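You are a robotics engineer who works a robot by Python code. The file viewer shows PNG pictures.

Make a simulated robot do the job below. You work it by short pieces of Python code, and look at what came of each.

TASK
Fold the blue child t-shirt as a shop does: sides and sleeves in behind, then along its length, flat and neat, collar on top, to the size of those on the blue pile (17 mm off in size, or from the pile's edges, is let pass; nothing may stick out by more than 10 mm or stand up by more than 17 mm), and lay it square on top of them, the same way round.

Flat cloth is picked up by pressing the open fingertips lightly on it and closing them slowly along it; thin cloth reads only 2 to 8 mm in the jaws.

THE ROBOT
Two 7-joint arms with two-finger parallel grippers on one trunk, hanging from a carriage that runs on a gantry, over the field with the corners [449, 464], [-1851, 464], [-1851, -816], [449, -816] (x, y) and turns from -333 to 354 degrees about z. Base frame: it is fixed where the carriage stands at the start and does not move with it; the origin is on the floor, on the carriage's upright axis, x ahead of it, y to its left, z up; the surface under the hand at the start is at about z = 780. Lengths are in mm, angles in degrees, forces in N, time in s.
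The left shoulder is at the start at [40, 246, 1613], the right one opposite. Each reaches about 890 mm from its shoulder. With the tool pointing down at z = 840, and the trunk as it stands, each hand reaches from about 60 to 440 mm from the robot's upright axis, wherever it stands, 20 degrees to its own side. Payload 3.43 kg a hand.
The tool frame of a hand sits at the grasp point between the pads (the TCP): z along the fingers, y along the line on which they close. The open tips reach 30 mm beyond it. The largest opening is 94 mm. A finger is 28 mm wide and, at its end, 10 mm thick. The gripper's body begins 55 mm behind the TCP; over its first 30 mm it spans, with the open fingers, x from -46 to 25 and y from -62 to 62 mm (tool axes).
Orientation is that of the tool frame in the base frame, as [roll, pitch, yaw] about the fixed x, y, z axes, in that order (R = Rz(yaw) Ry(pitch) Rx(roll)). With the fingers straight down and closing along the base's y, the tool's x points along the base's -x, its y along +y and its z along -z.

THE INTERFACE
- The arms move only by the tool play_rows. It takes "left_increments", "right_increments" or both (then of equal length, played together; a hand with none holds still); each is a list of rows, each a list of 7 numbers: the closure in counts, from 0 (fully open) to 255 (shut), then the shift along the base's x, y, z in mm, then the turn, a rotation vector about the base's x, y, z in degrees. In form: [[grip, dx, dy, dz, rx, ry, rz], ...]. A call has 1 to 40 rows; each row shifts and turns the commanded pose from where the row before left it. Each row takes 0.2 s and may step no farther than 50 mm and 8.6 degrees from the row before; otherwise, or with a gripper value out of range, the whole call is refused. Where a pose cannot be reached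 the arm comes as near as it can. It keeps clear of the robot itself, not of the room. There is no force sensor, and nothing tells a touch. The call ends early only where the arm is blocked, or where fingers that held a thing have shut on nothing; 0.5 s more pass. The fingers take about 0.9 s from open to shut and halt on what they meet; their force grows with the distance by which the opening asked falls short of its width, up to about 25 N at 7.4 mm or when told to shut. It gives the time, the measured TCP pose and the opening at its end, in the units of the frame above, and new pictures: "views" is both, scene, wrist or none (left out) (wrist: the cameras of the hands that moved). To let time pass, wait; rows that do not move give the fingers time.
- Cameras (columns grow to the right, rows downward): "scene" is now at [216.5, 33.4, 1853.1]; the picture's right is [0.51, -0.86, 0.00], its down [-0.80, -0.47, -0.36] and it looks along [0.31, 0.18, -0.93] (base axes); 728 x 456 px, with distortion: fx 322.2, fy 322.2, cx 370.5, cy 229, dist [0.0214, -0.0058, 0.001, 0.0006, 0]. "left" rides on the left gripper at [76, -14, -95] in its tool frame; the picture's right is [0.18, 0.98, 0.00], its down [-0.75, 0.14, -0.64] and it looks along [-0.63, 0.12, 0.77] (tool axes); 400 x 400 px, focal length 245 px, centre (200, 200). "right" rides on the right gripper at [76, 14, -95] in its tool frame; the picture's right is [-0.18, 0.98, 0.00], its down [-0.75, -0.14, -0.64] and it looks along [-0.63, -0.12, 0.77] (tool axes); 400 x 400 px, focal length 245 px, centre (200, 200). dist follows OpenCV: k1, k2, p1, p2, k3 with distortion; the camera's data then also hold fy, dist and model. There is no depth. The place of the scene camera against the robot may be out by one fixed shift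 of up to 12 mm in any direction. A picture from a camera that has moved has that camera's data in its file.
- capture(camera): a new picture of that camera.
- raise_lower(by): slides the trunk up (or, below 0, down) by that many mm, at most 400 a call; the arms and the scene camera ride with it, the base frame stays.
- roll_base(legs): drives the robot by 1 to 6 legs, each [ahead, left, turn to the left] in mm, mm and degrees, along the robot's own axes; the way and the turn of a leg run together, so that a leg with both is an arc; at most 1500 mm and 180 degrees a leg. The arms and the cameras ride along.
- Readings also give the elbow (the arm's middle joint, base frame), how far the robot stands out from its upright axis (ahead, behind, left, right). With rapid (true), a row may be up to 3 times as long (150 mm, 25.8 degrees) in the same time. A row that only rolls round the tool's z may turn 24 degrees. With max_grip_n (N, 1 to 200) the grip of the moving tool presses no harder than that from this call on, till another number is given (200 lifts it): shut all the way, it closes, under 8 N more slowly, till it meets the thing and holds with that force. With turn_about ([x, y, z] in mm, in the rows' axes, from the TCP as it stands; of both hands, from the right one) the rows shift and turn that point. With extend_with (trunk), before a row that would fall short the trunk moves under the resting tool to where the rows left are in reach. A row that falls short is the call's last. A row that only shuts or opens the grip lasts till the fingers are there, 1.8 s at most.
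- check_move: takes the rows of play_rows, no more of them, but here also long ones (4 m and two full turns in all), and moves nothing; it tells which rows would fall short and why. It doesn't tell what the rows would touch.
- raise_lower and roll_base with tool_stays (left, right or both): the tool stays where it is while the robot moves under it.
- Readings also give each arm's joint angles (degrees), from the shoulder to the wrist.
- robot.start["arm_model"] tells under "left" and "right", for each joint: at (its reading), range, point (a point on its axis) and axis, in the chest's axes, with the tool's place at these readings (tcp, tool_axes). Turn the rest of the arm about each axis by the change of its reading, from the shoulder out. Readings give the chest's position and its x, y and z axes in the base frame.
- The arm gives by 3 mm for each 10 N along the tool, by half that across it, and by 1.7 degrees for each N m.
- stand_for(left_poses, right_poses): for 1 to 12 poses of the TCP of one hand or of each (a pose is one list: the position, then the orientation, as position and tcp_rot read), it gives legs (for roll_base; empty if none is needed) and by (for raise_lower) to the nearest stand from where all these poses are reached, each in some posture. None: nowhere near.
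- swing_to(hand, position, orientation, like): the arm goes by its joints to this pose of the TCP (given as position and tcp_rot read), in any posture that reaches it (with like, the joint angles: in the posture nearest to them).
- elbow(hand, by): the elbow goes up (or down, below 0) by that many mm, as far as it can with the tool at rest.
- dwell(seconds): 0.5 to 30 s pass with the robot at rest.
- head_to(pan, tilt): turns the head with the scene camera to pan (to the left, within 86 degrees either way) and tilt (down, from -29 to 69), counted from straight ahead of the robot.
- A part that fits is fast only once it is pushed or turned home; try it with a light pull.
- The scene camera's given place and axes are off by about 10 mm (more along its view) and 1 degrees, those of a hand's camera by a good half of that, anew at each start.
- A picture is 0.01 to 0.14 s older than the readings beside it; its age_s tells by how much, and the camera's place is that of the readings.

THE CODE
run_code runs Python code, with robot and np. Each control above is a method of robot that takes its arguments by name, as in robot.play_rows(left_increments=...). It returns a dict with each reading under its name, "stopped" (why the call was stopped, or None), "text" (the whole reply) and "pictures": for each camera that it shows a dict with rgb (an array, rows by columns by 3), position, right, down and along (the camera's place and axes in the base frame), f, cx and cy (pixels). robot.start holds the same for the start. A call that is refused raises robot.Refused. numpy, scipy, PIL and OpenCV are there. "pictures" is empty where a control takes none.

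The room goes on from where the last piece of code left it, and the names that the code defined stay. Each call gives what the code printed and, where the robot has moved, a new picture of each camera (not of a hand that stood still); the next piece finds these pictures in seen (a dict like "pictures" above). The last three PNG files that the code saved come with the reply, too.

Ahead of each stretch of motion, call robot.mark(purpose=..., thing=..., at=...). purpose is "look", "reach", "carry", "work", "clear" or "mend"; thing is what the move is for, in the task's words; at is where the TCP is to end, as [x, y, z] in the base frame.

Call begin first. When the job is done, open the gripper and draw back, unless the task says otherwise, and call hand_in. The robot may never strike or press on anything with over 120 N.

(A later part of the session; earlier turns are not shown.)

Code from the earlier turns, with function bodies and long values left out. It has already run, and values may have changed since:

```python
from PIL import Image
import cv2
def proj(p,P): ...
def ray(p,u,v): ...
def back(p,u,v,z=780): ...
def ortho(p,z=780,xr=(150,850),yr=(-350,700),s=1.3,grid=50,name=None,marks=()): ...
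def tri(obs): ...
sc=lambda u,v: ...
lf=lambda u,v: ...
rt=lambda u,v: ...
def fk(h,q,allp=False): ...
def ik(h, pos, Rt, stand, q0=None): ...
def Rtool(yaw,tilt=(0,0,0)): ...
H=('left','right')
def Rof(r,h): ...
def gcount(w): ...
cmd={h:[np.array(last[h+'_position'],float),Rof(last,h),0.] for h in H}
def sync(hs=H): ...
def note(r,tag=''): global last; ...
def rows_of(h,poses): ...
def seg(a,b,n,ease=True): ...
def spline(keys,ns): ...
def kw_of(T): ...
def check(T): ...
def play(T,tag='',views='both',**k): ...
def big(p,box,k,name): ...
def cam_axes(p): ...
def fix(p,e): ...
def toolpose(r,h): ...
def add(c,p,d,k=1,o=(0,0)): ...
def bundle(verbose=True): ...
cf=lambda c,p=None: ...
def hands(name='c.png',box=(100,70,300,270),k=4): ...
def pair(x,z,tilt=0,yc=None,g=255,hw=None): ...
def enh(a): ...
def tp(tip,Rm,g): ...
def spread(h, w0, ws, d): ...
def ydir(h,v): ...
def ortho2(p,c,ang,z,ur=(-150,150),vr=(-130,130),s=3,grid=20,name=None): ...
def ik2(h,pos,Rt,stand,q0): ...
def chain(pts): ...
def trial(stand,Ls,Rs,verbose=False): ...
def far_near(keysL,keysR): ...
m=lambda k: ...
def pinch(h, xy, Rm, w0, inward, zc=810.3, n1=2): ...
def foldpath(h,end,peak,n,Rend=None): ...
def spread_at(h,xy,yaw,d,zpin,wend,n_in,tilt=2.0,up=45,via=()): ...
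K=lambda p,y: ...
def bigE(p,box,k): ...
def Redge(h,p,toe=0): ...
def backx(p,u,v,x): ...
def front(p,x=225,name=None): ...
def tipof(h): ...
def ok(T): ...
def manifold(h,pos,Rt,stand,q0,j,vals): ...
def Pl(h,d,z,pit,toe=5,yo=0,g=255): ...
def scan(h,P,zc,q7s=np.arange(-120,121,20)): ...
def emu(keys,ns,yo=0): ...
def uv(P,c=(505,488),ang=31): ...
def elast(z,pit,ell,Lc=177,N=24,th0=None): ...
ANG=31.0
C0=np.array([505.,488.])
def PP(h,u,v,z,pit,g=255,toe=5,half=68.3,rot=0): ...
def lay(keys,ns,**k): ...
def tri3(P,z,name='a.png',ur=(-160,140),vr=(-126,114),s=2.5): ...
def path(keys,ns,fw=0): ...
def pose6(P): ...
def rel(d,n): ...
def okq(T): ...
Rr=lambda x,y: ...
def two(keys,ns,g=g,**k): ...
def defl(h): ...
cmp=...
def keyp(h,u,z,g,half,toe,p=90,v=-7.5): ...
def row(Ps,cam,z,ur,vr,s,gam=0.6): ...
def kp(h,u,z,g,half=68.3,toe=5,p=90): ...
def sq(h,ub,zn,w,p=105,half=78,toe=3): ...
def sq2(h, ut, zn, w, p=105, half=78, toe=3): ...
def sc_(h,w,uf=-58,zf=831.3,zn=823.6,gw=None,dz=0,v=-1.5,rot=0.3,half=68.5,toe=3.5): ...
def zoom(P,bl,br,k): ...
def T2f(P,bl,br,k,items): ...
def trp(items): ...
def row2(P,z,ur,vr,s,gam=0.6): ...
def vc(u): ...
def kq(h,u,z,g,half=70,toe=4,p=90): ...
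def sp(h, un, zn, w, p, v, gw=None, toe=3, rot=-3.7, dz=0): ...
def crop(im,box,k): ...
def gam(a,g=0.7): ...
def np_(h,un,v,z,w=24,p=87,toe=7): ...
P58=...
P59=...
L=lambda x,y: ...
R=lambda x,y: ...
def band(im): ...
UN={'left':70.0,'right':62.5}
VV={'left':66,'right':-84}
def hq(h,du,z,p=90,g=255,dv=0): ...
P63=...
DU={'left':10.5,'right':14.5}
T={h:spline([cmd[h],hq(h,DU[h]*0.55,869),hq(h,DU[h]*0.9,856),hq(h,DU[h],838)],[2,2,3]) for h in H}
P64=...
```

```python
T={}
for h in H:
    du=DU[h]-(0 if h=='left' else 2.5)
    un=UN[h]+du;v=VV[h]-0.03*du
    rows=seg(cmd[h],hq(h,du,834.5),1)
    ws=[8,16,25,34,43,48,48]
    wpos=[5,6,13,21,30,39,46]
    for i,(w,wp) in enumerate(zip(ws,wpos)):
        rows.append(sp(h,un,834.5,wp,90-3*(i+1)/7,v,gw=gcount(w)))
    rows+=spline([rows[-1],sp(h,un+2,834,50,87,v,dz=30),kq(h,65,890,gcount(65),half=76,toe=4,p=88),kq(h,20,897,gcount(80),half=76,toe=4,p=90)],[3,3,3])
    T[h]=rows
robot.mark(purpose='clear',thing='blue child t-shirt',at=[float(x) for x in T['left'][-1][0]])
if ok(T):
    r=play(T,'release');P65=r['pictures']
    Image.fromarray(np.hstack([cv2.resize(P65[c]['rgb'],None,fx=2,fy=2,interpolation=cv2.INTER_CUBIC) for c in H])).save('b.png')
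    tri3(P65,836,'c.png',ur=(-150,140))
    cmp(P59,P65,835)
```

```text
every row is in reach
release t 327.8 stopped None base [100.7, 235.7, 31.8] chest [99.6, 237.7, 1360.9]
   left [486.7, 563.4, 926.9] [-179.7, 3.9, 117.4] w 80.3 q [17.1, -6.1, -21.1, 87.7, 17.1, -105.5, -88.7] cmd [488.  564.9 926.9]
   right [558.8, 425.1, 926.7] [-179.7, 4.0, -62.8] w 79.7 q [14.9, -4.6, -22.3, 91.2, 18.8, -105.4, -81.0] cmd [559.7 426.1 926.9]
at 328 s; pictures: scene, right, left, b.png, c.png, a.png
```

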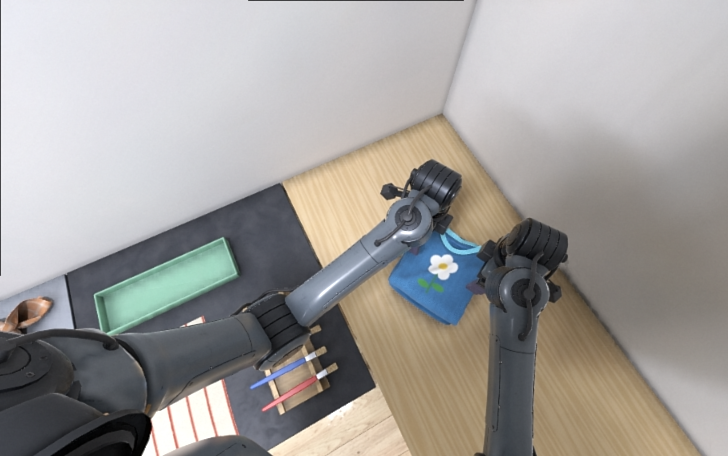

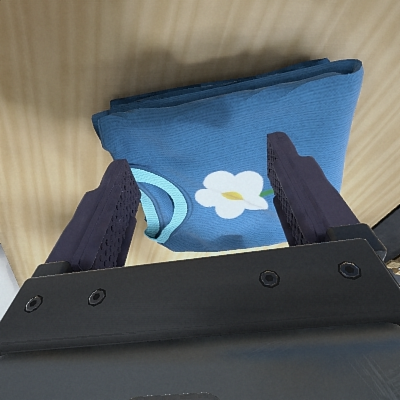

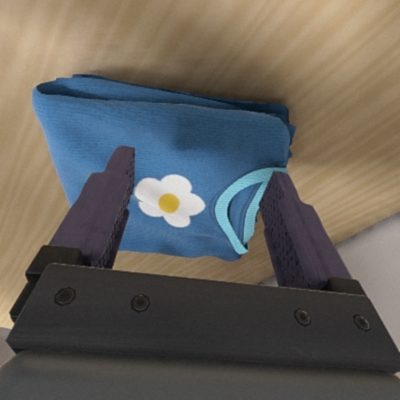

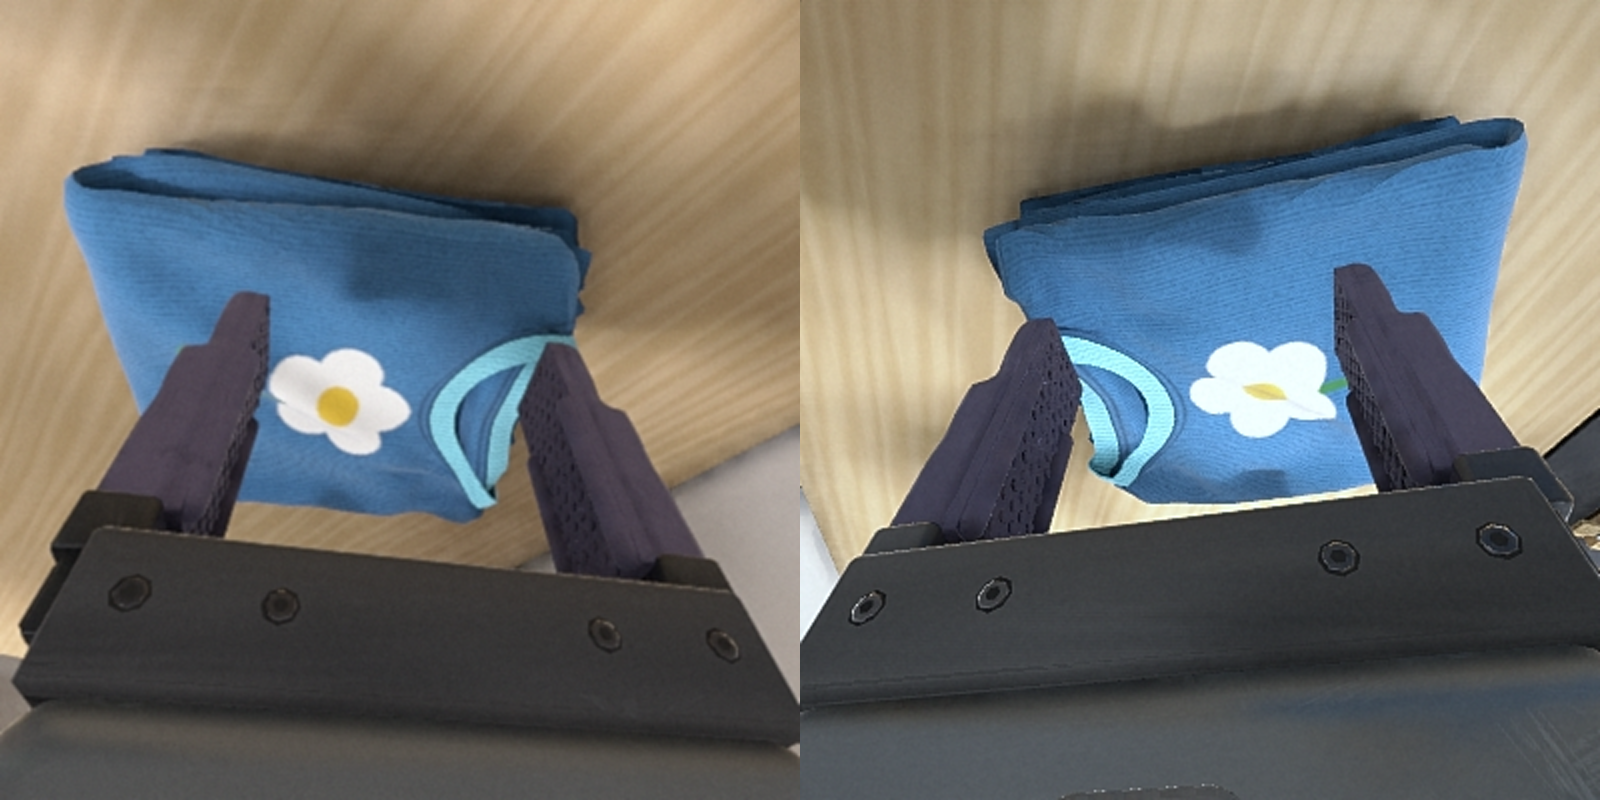

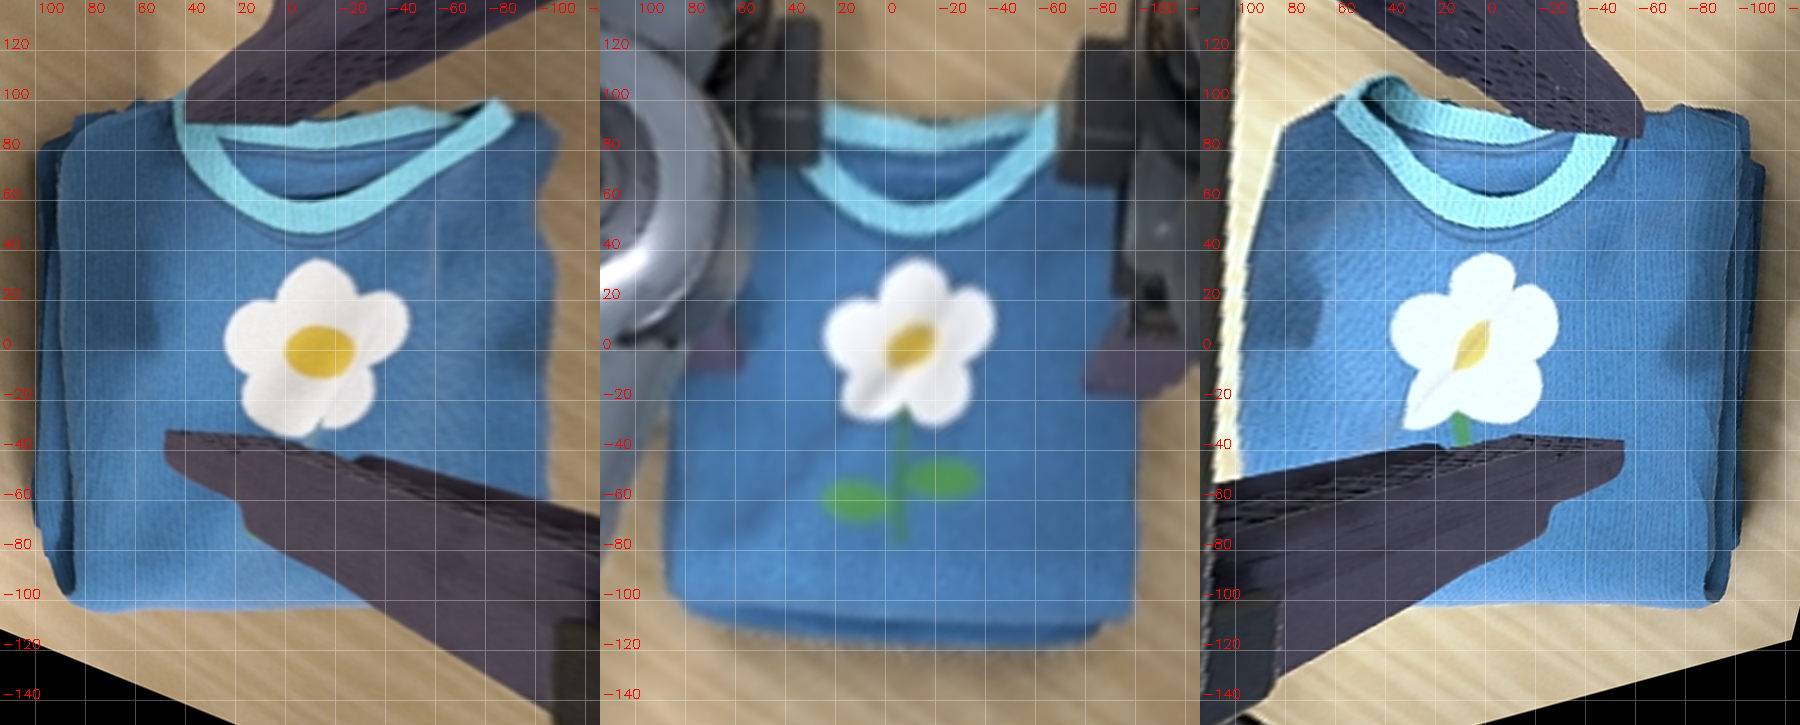

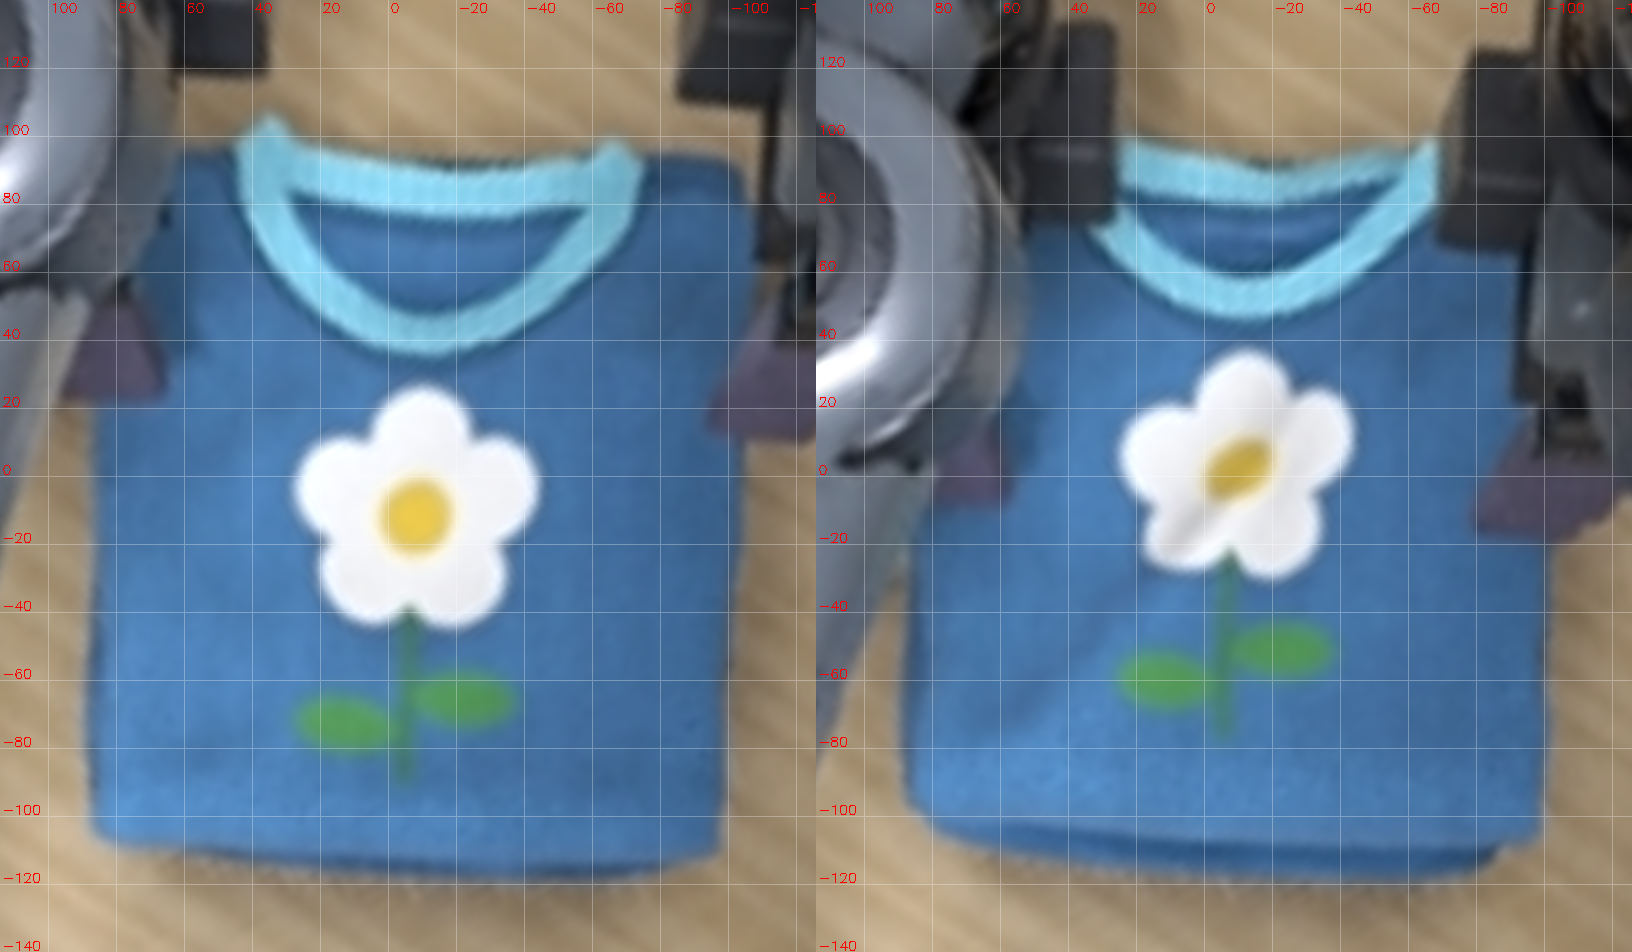

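```python
Image.fromarray(gam(np.hstack([crop(P65['left']['rgb'],(110,90,310,275),5)]),0.85)).save('a.png')
Image.fromarray(gam(np.hstack([crop(P65['right']['rgb'],(85,90,285,275),5)]),0.9)).save('b.png')
Image.fromarray(np.hstack([ortho2(cf(c,P65[c]),C0,ANG,850,ur=(-110,120),vr=(-110,100),s=2.9,grid=10) for c in ('left','scene','right')])).save('c.png')
```

```text
at 328 s; pictures: a.png, b.png, c.png
```

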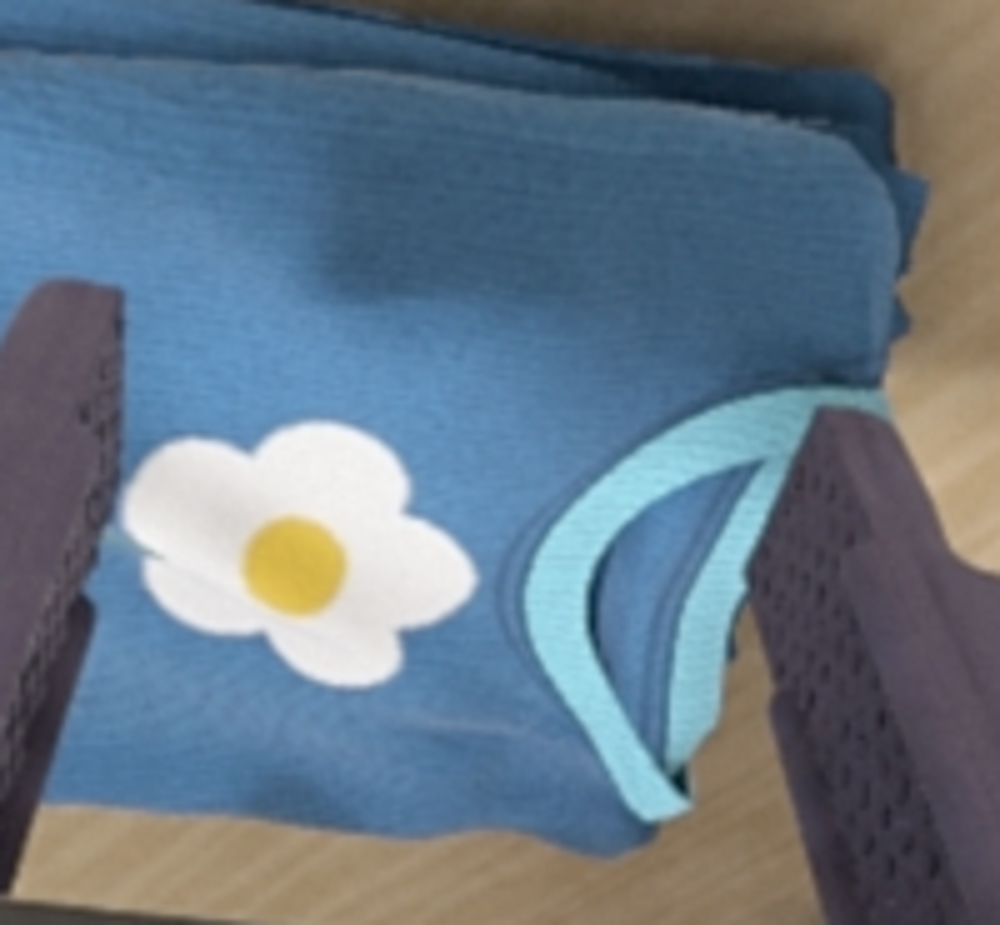

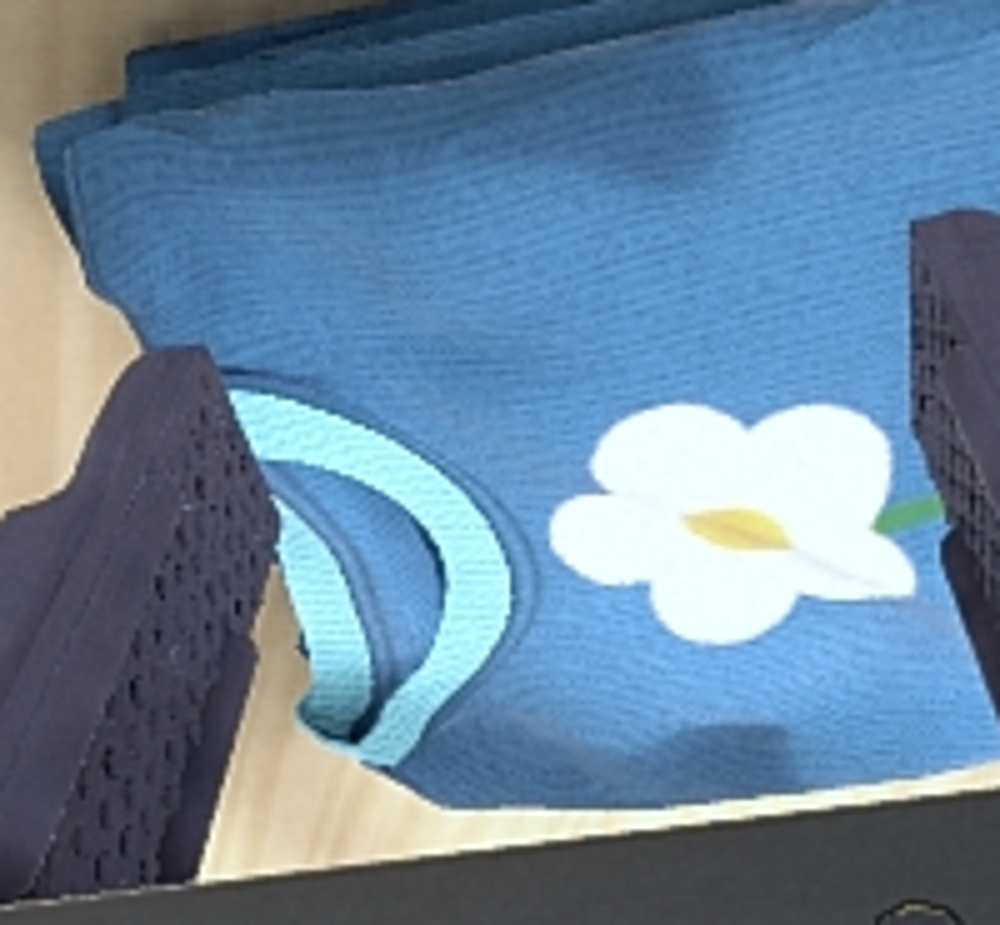

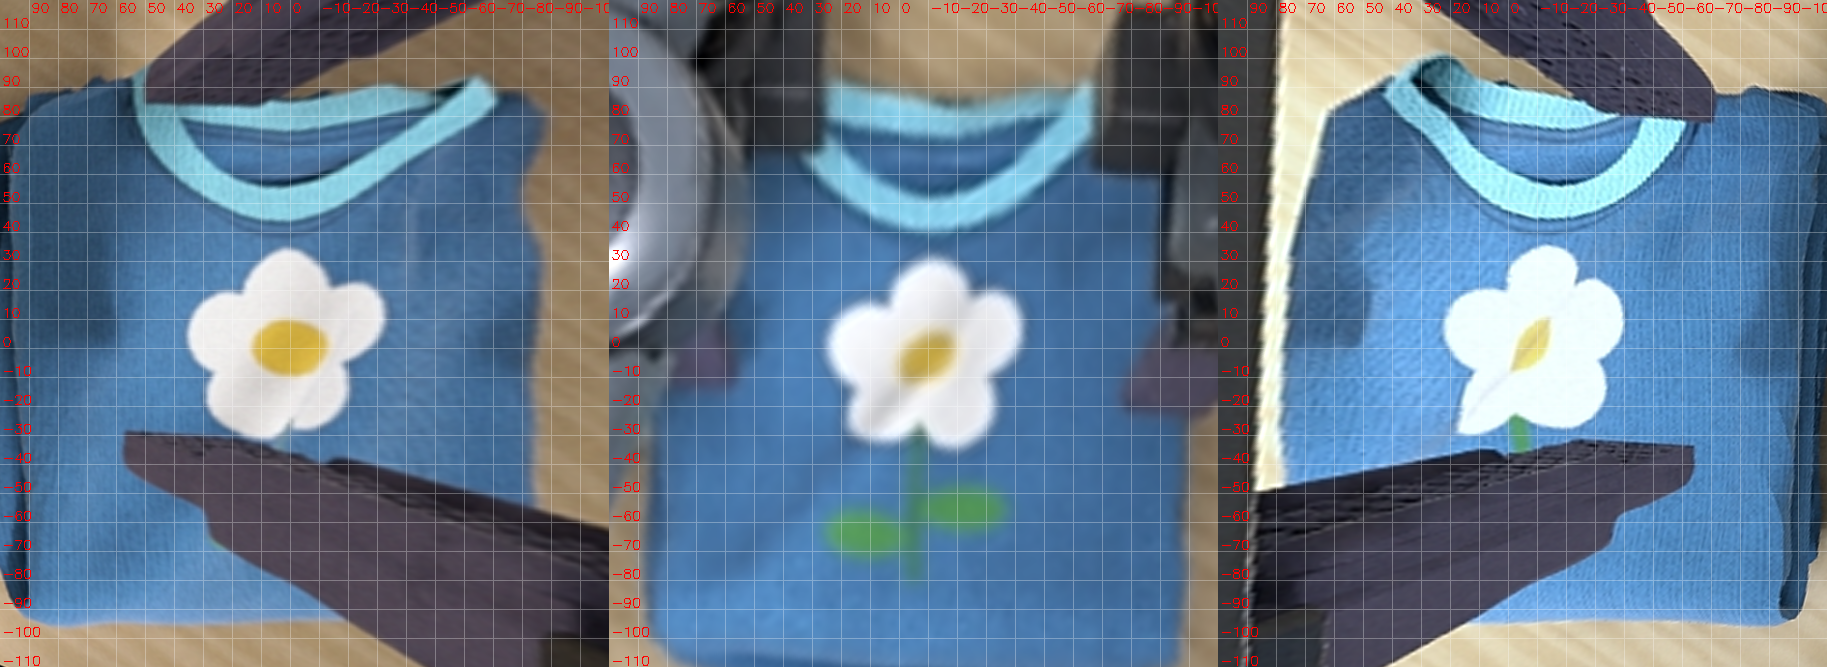

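```python
T={h:spline([cmd[h],kq(h,65,893,gcount(65),half=68,toe=5,p=89),np_(h,82 if h=='left' else 76,52 if h=='left' else -66,873,w=48)],[3,4]) for h in H}
robot.mark(purpose='mend',thing='blue child t-shirt',at=[float(x) for x in T['left'][-1][0]])
if ok(T):
    r=play(T,'hover');P66=r['pictures']
    Image.fromarray(gam(np.hstack([crop(P66['left']['rgb'],(130,80,240,275),6),crop(P66['right']['rgb'],(165,75,275,270),6)]),0.8)).save('a.png')
    Image.fromarray(np.vstack([ortho2(cf(c,P66[c]),C0,ANG,832,ur=(45,130),vr=(-115,105),s=5,grid=10) for c in ('left','scene','right')])).save('b.png')
```

```text
every row is in reach
hover t 329.7 stopped None base [100.7, 235.7, 31.8] chest [99.4, 237.5, 1360.9]
   left [565.0, 587.8, 903.4] [177.4, 7.0, 117.1] w 48.3 q [28.2, -13.2, -11.6, 65.8, 13.4, -92.2, -91.4] cmd [566.  589.7 904. ]
   right [623.9, 478.1, 903.2] [-176.8, 6.9, -62.4] w 47.5 q [25.5, -11.5, -12.6, 70.4, 15.0, -92.5, -84.6] cmd [625. 479. 904.]
at 330 s; pictures: scene, right, left, a.png, b.png
```

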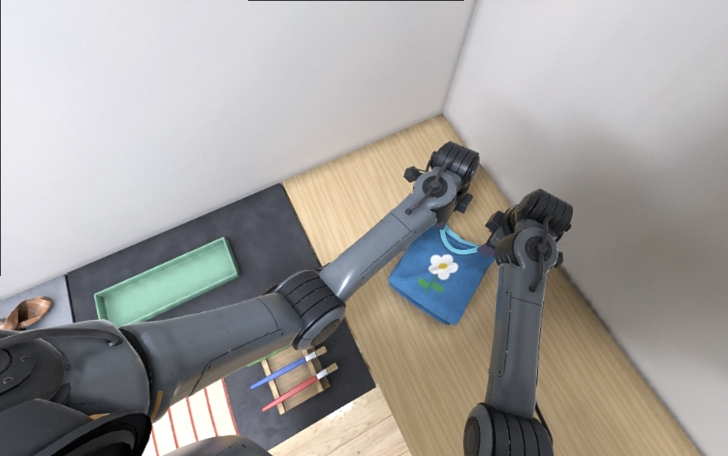

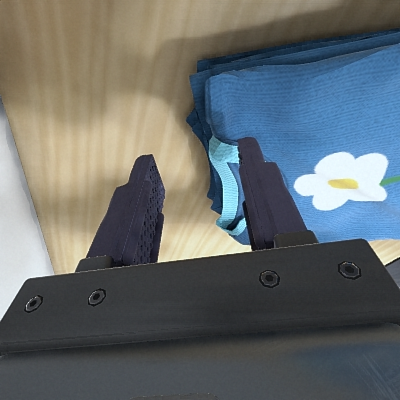

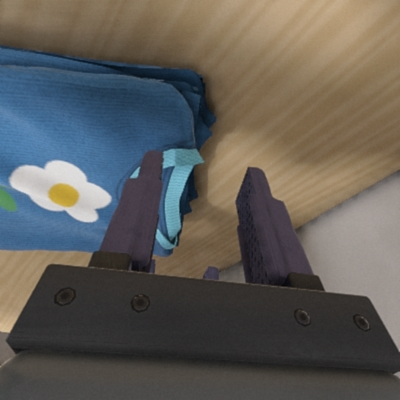

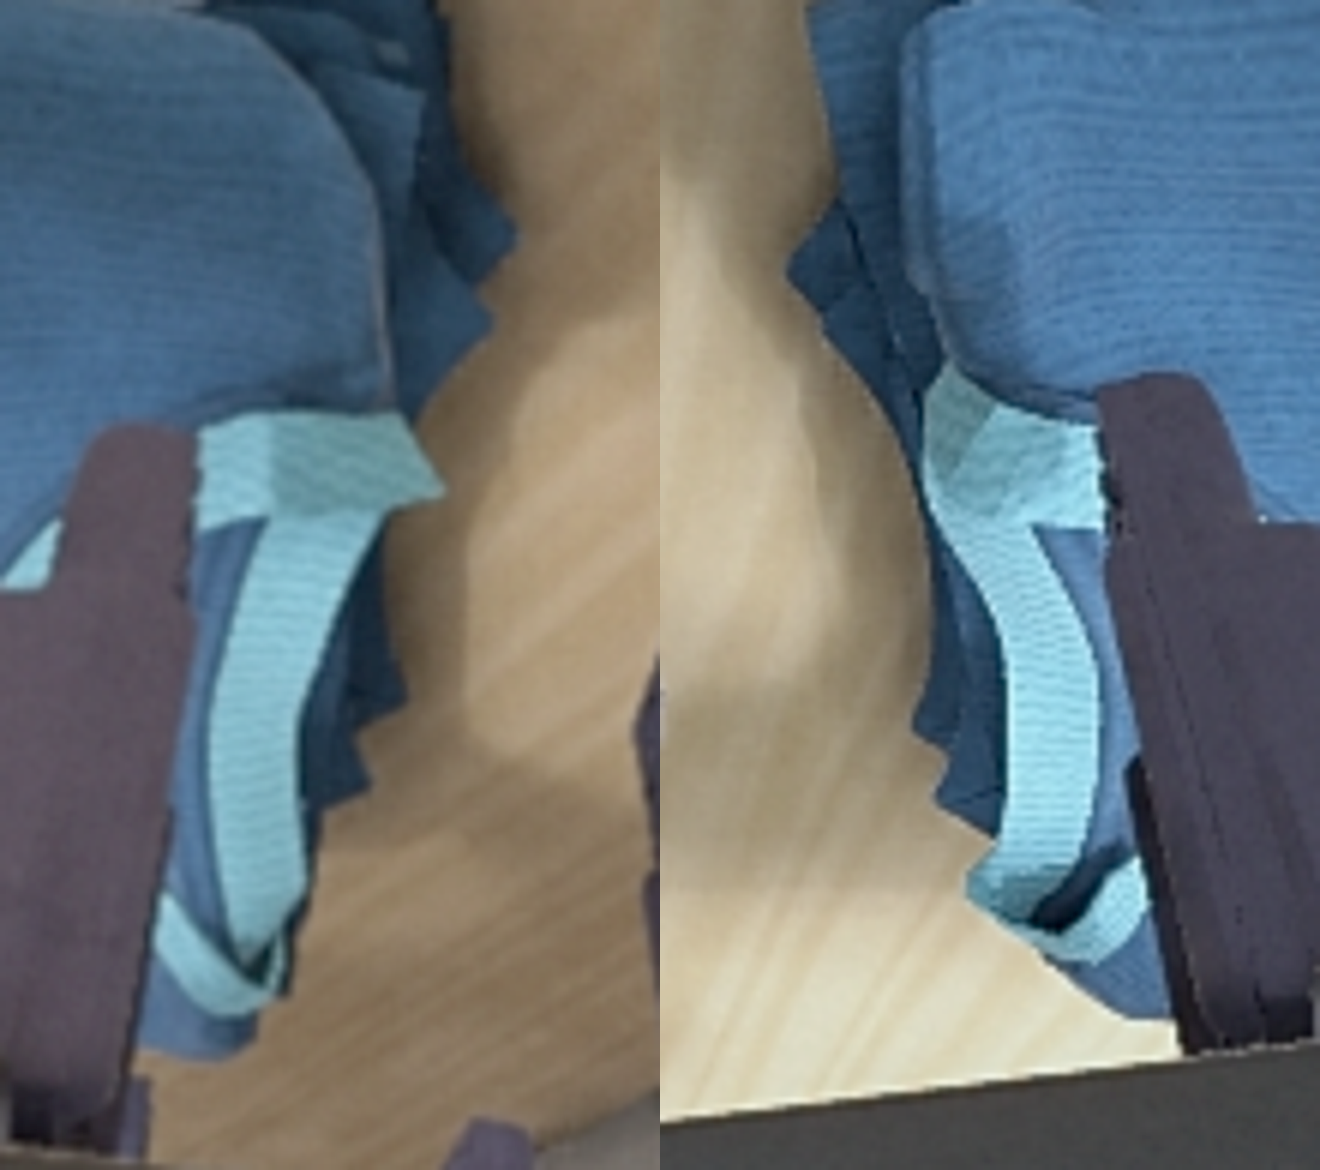

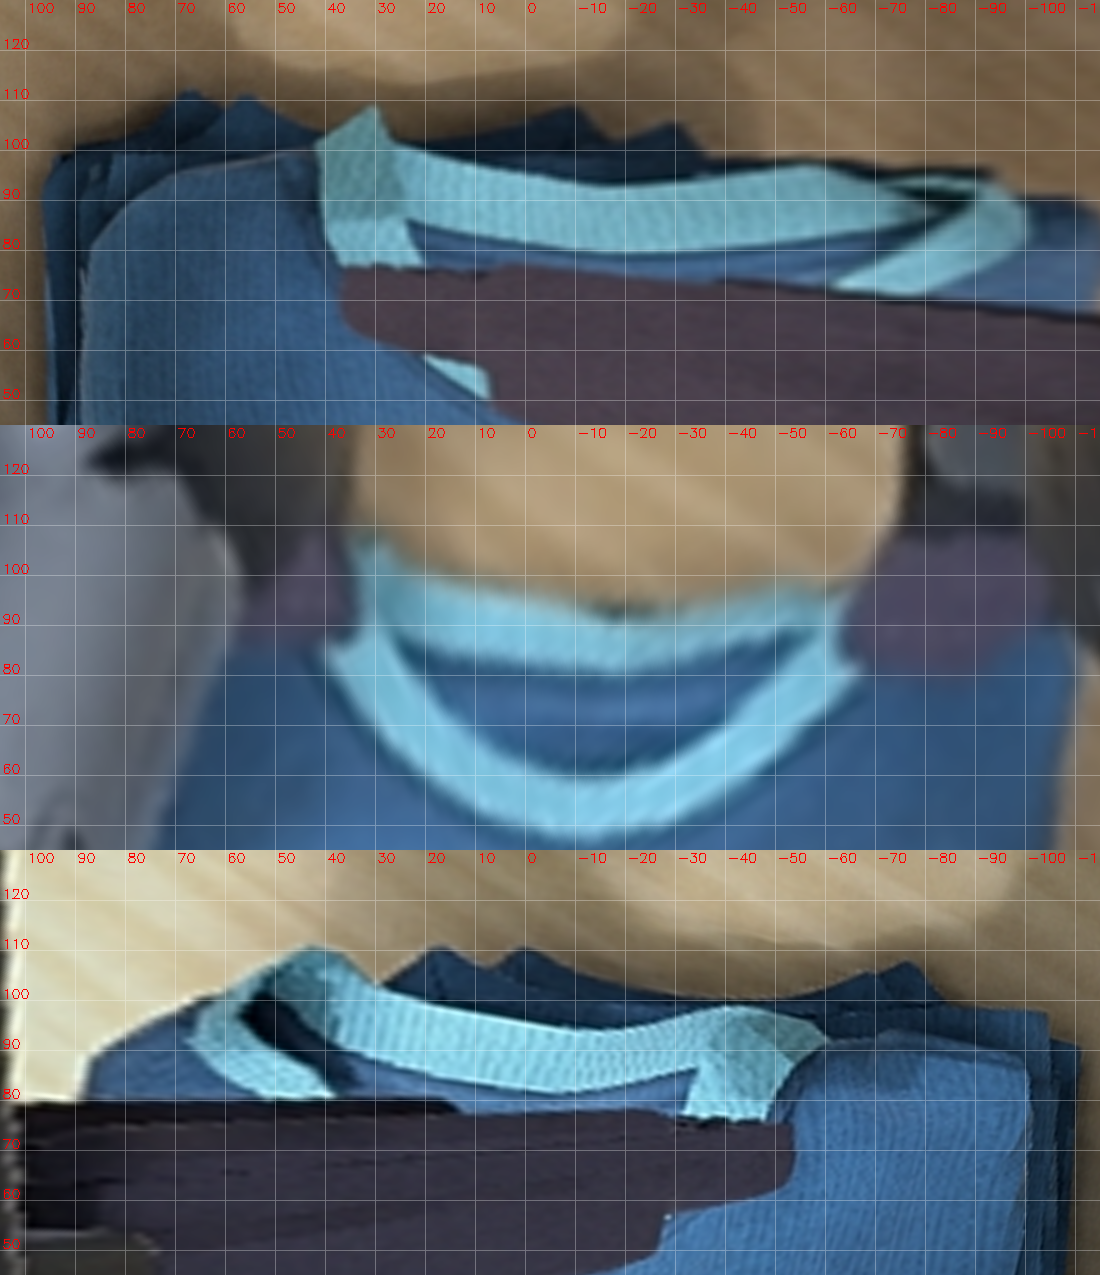

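```python
S={'left':(97.5,52),'right':(93.5,-69)}
DU={'left':10.5,'right':13}
AP={'left':(4,2.5),'right':(7,5)}
T={}
for h in H:
    un,v=S[h];a,b=AP[h]
    f=lambda un,v,z:np_(h,un,v,z,w=26,toe=5.5)
    T[h]=spline([cmd[h],f(un+a,v,857),f(un+b,v,843),f(un,v,831),f(un+0.5,v,829.7),f(un+DU[h],v-0.5,829.5)],[3,2,3,1,6])
robot.mark(purpose='mend',thing='blue child t-shirt',at=[float(x) for x in T['left'][-1][0]])
if ok(T):
    r=play(T,'draw edges');P67=r['pictures']
    print([uv(tipof(h)) for h in H],[round(defl(h),2) for h in H])
    hands('c.png',box=(110,70,330,270),k=4)
    tri3(P67,832,'a.png',ur=(-150,140))
```

```text
every row is in reach
draw edges t 333.2 stopped None base [100.7, 235.7, 31.8] chest [99.5, 237.6, 1360.9]
   left [578.0, 595.3, 860.1] [177.2, 5.6, 117.1] w 25.4 q [32.0, -13.8, -9.7, 53.1, 11.2, -83.2, -90.2] cmd [579.5 596.3 860. ]
   right [642.0, 486.1, 860.2] [-177.0, 5.3, -62.4] w 25.4 q [29.9, -12.3, -10.1, 56.9, 12.6, -83.9, -83.8] cmd [643.1 486.7 860. ]
[array([119.1,  51.4, 830.3]), array([118.2, -69.5, 830.4])] [np.float64(0.1), np.float64(0.2)]
at 333 s; pictures: scene, right, left, c.png, a.png
```

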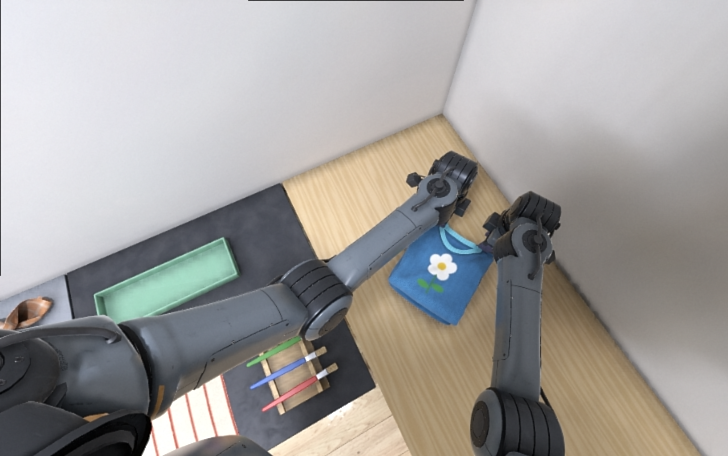

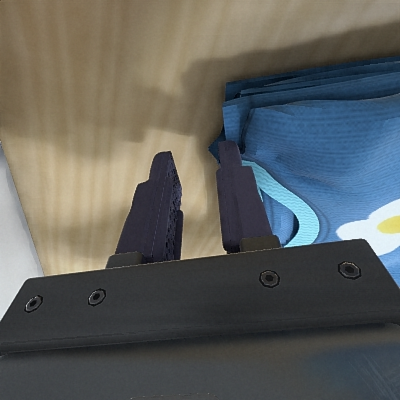

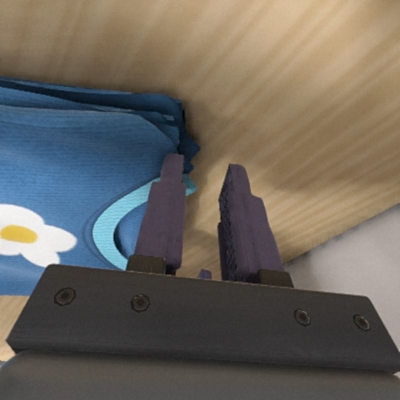

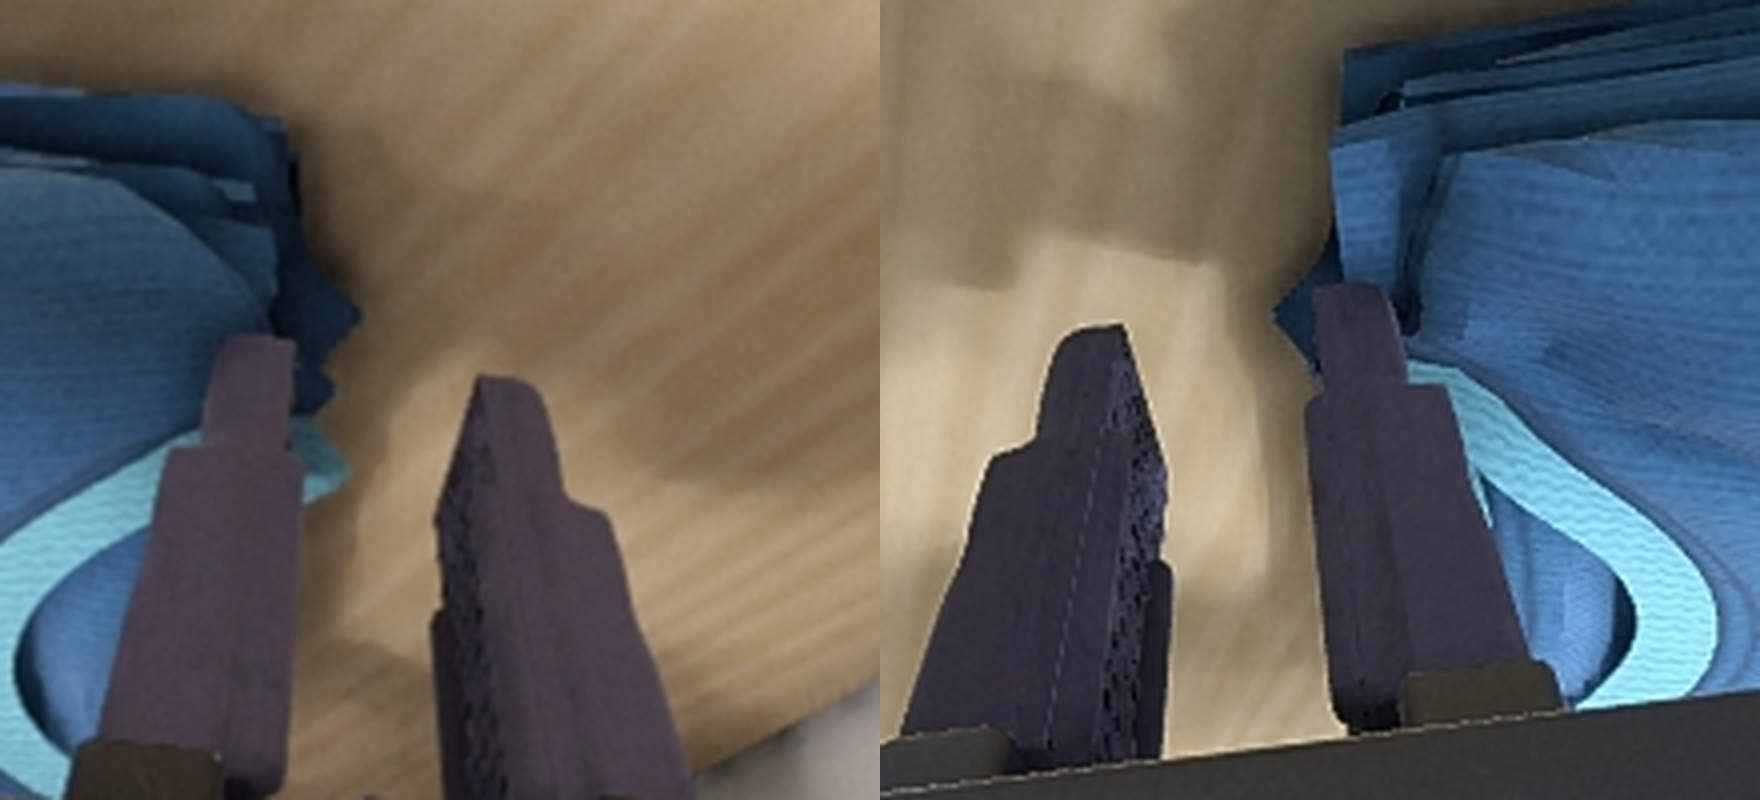

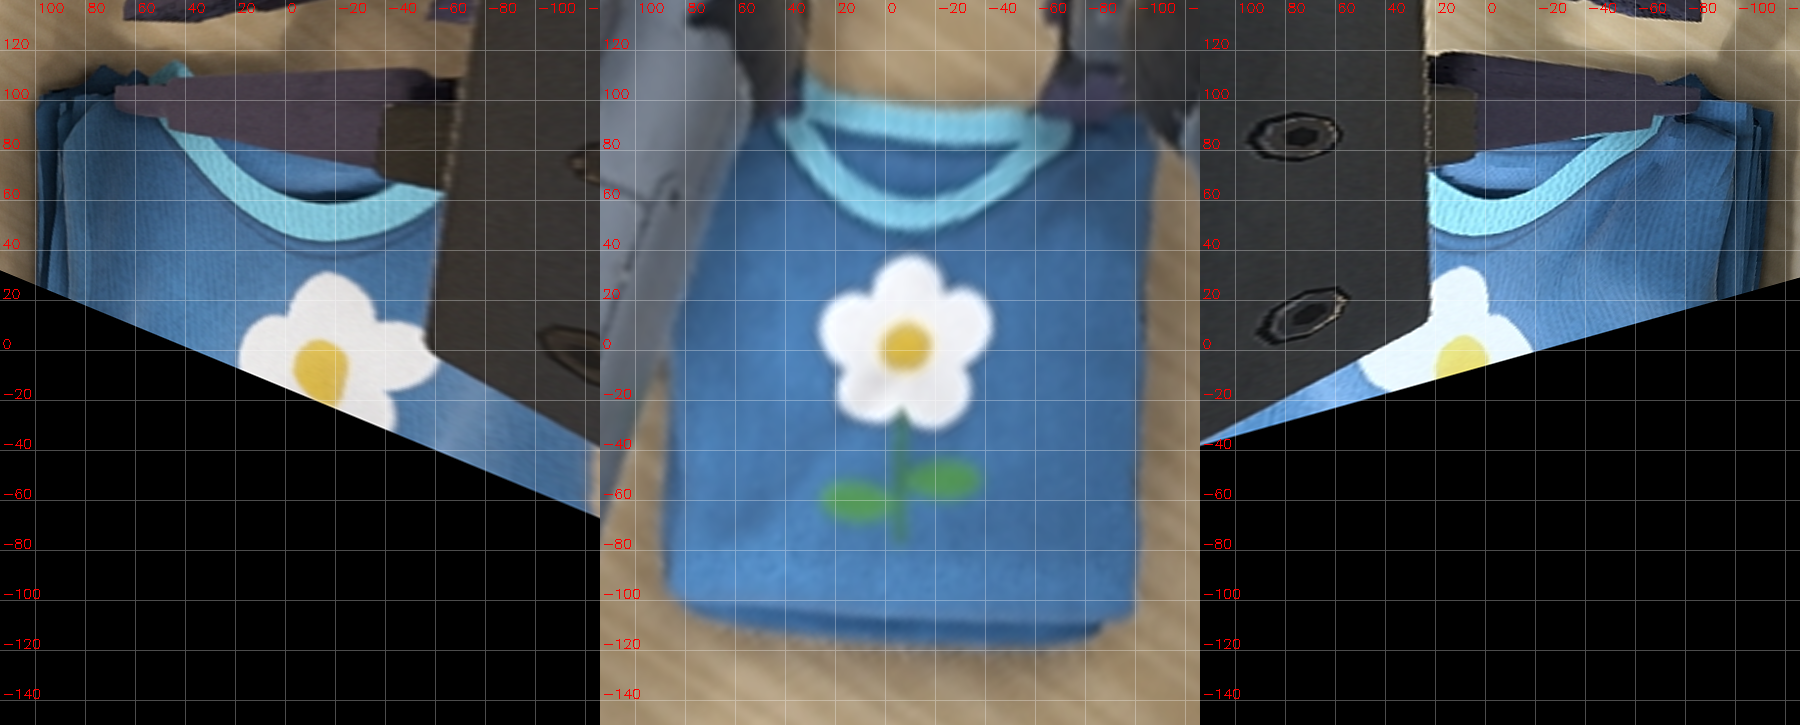

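```python
Image.fromarray(gam(np.hstack([crop(P67['right']['rgb'],(200,85,330,255),6),crop(P58['right']['rgb'],(200,85,330,255),6)]),0.8)).save('a.png')
Image.fromarray(gam(np.vstack([ortho2(cf(c,P67[c]),C0,ANG,832,ur=(45,125),vr=(-115,35),s=6,grid=10) for c in ('scene','right')]),0.8)).save('b.png')
```

```text
at 333 s; pictures: a.png, b.png
```

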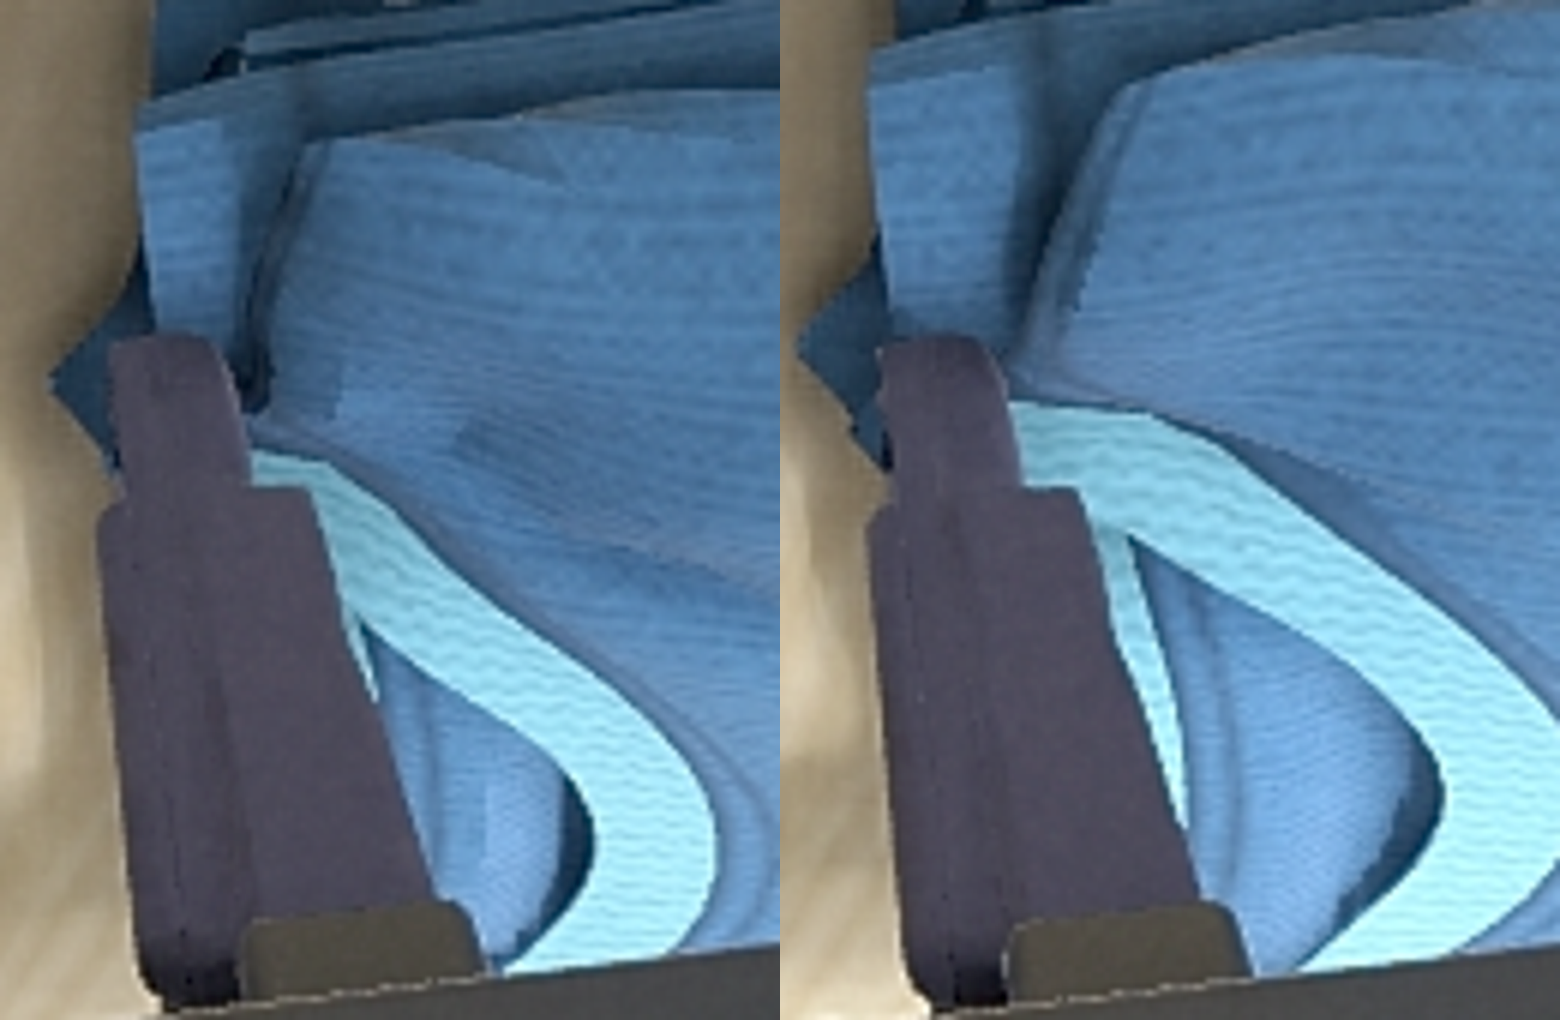

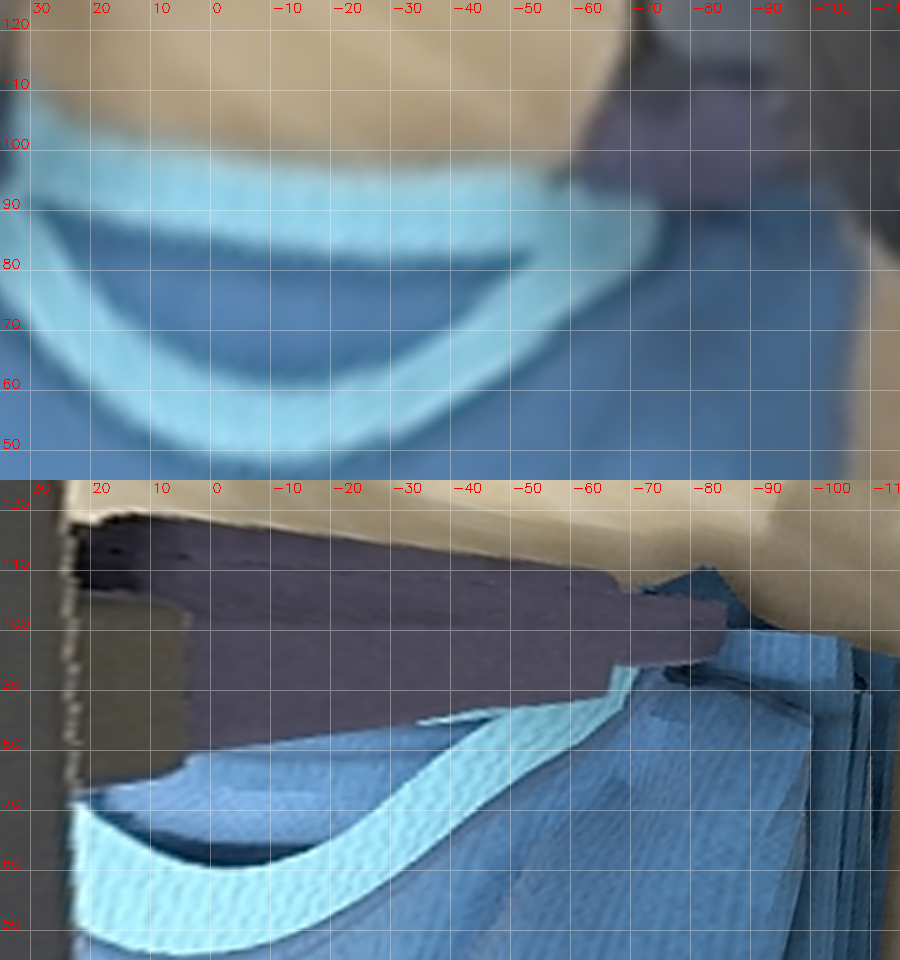

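```python
T={}
for h in H:
    un,v=S[h]
    T[h]=spline([cmd[h],np_(h,un+DU[h]+1,v-0.5,846,w=30,toe=5.5),np_(h,84 if h=='left' else 78,58 if h=='left' else -69,873,w=48,toe=5.5)],[2,4])
robot.mark(purpose='clear',thing='blue child t-shirt',at=[float(x) for x in T['left'][-1][0]])
if ok(T):
    r=play(T,'hover');P68=r['pictures']
    Image.fromarray(gam(np.hstack([crop(P68['left']['rgb'],(130,70,240,275),5),crop(P68['right']['rgb'],(165,60,275,265),5)]),0.8)).save('a.png')
    Image.fromarray(np.vstack([ortho2(cf(c,P68[c]),C0,ANG,832,ur=(45,130),vr=(-115,105),s=5,grid=10) for c in ('left','scene','right')])).save('b.png')
    cmp(P59,P68,835,'c.png')
```

```text
every row is in reach
hover t 334.8 stopped None base [100.7, 235.7, 31.8] chest [99.7, 237.7, 1360.9]
   left [564.1, 593.7, 903.7] [177.2, 5.3, 117.1] w 48.3 q [28.6, -12.0, -13.0, 65.7, 12.2, -92.4, -89.4] cmd [565.  595.2 904.1]
   right [627.2, 478.0, 903.7] [-176.8, 5.4, -62.4] w 47.5 q [26.2, -10.7, -13.9, 69.6, 13.8, -92.8, -82.6] cmd [627.9 478.1 904.1]
at 335 s; pictures: scene, right, left, a.png, b.png, c.png
```

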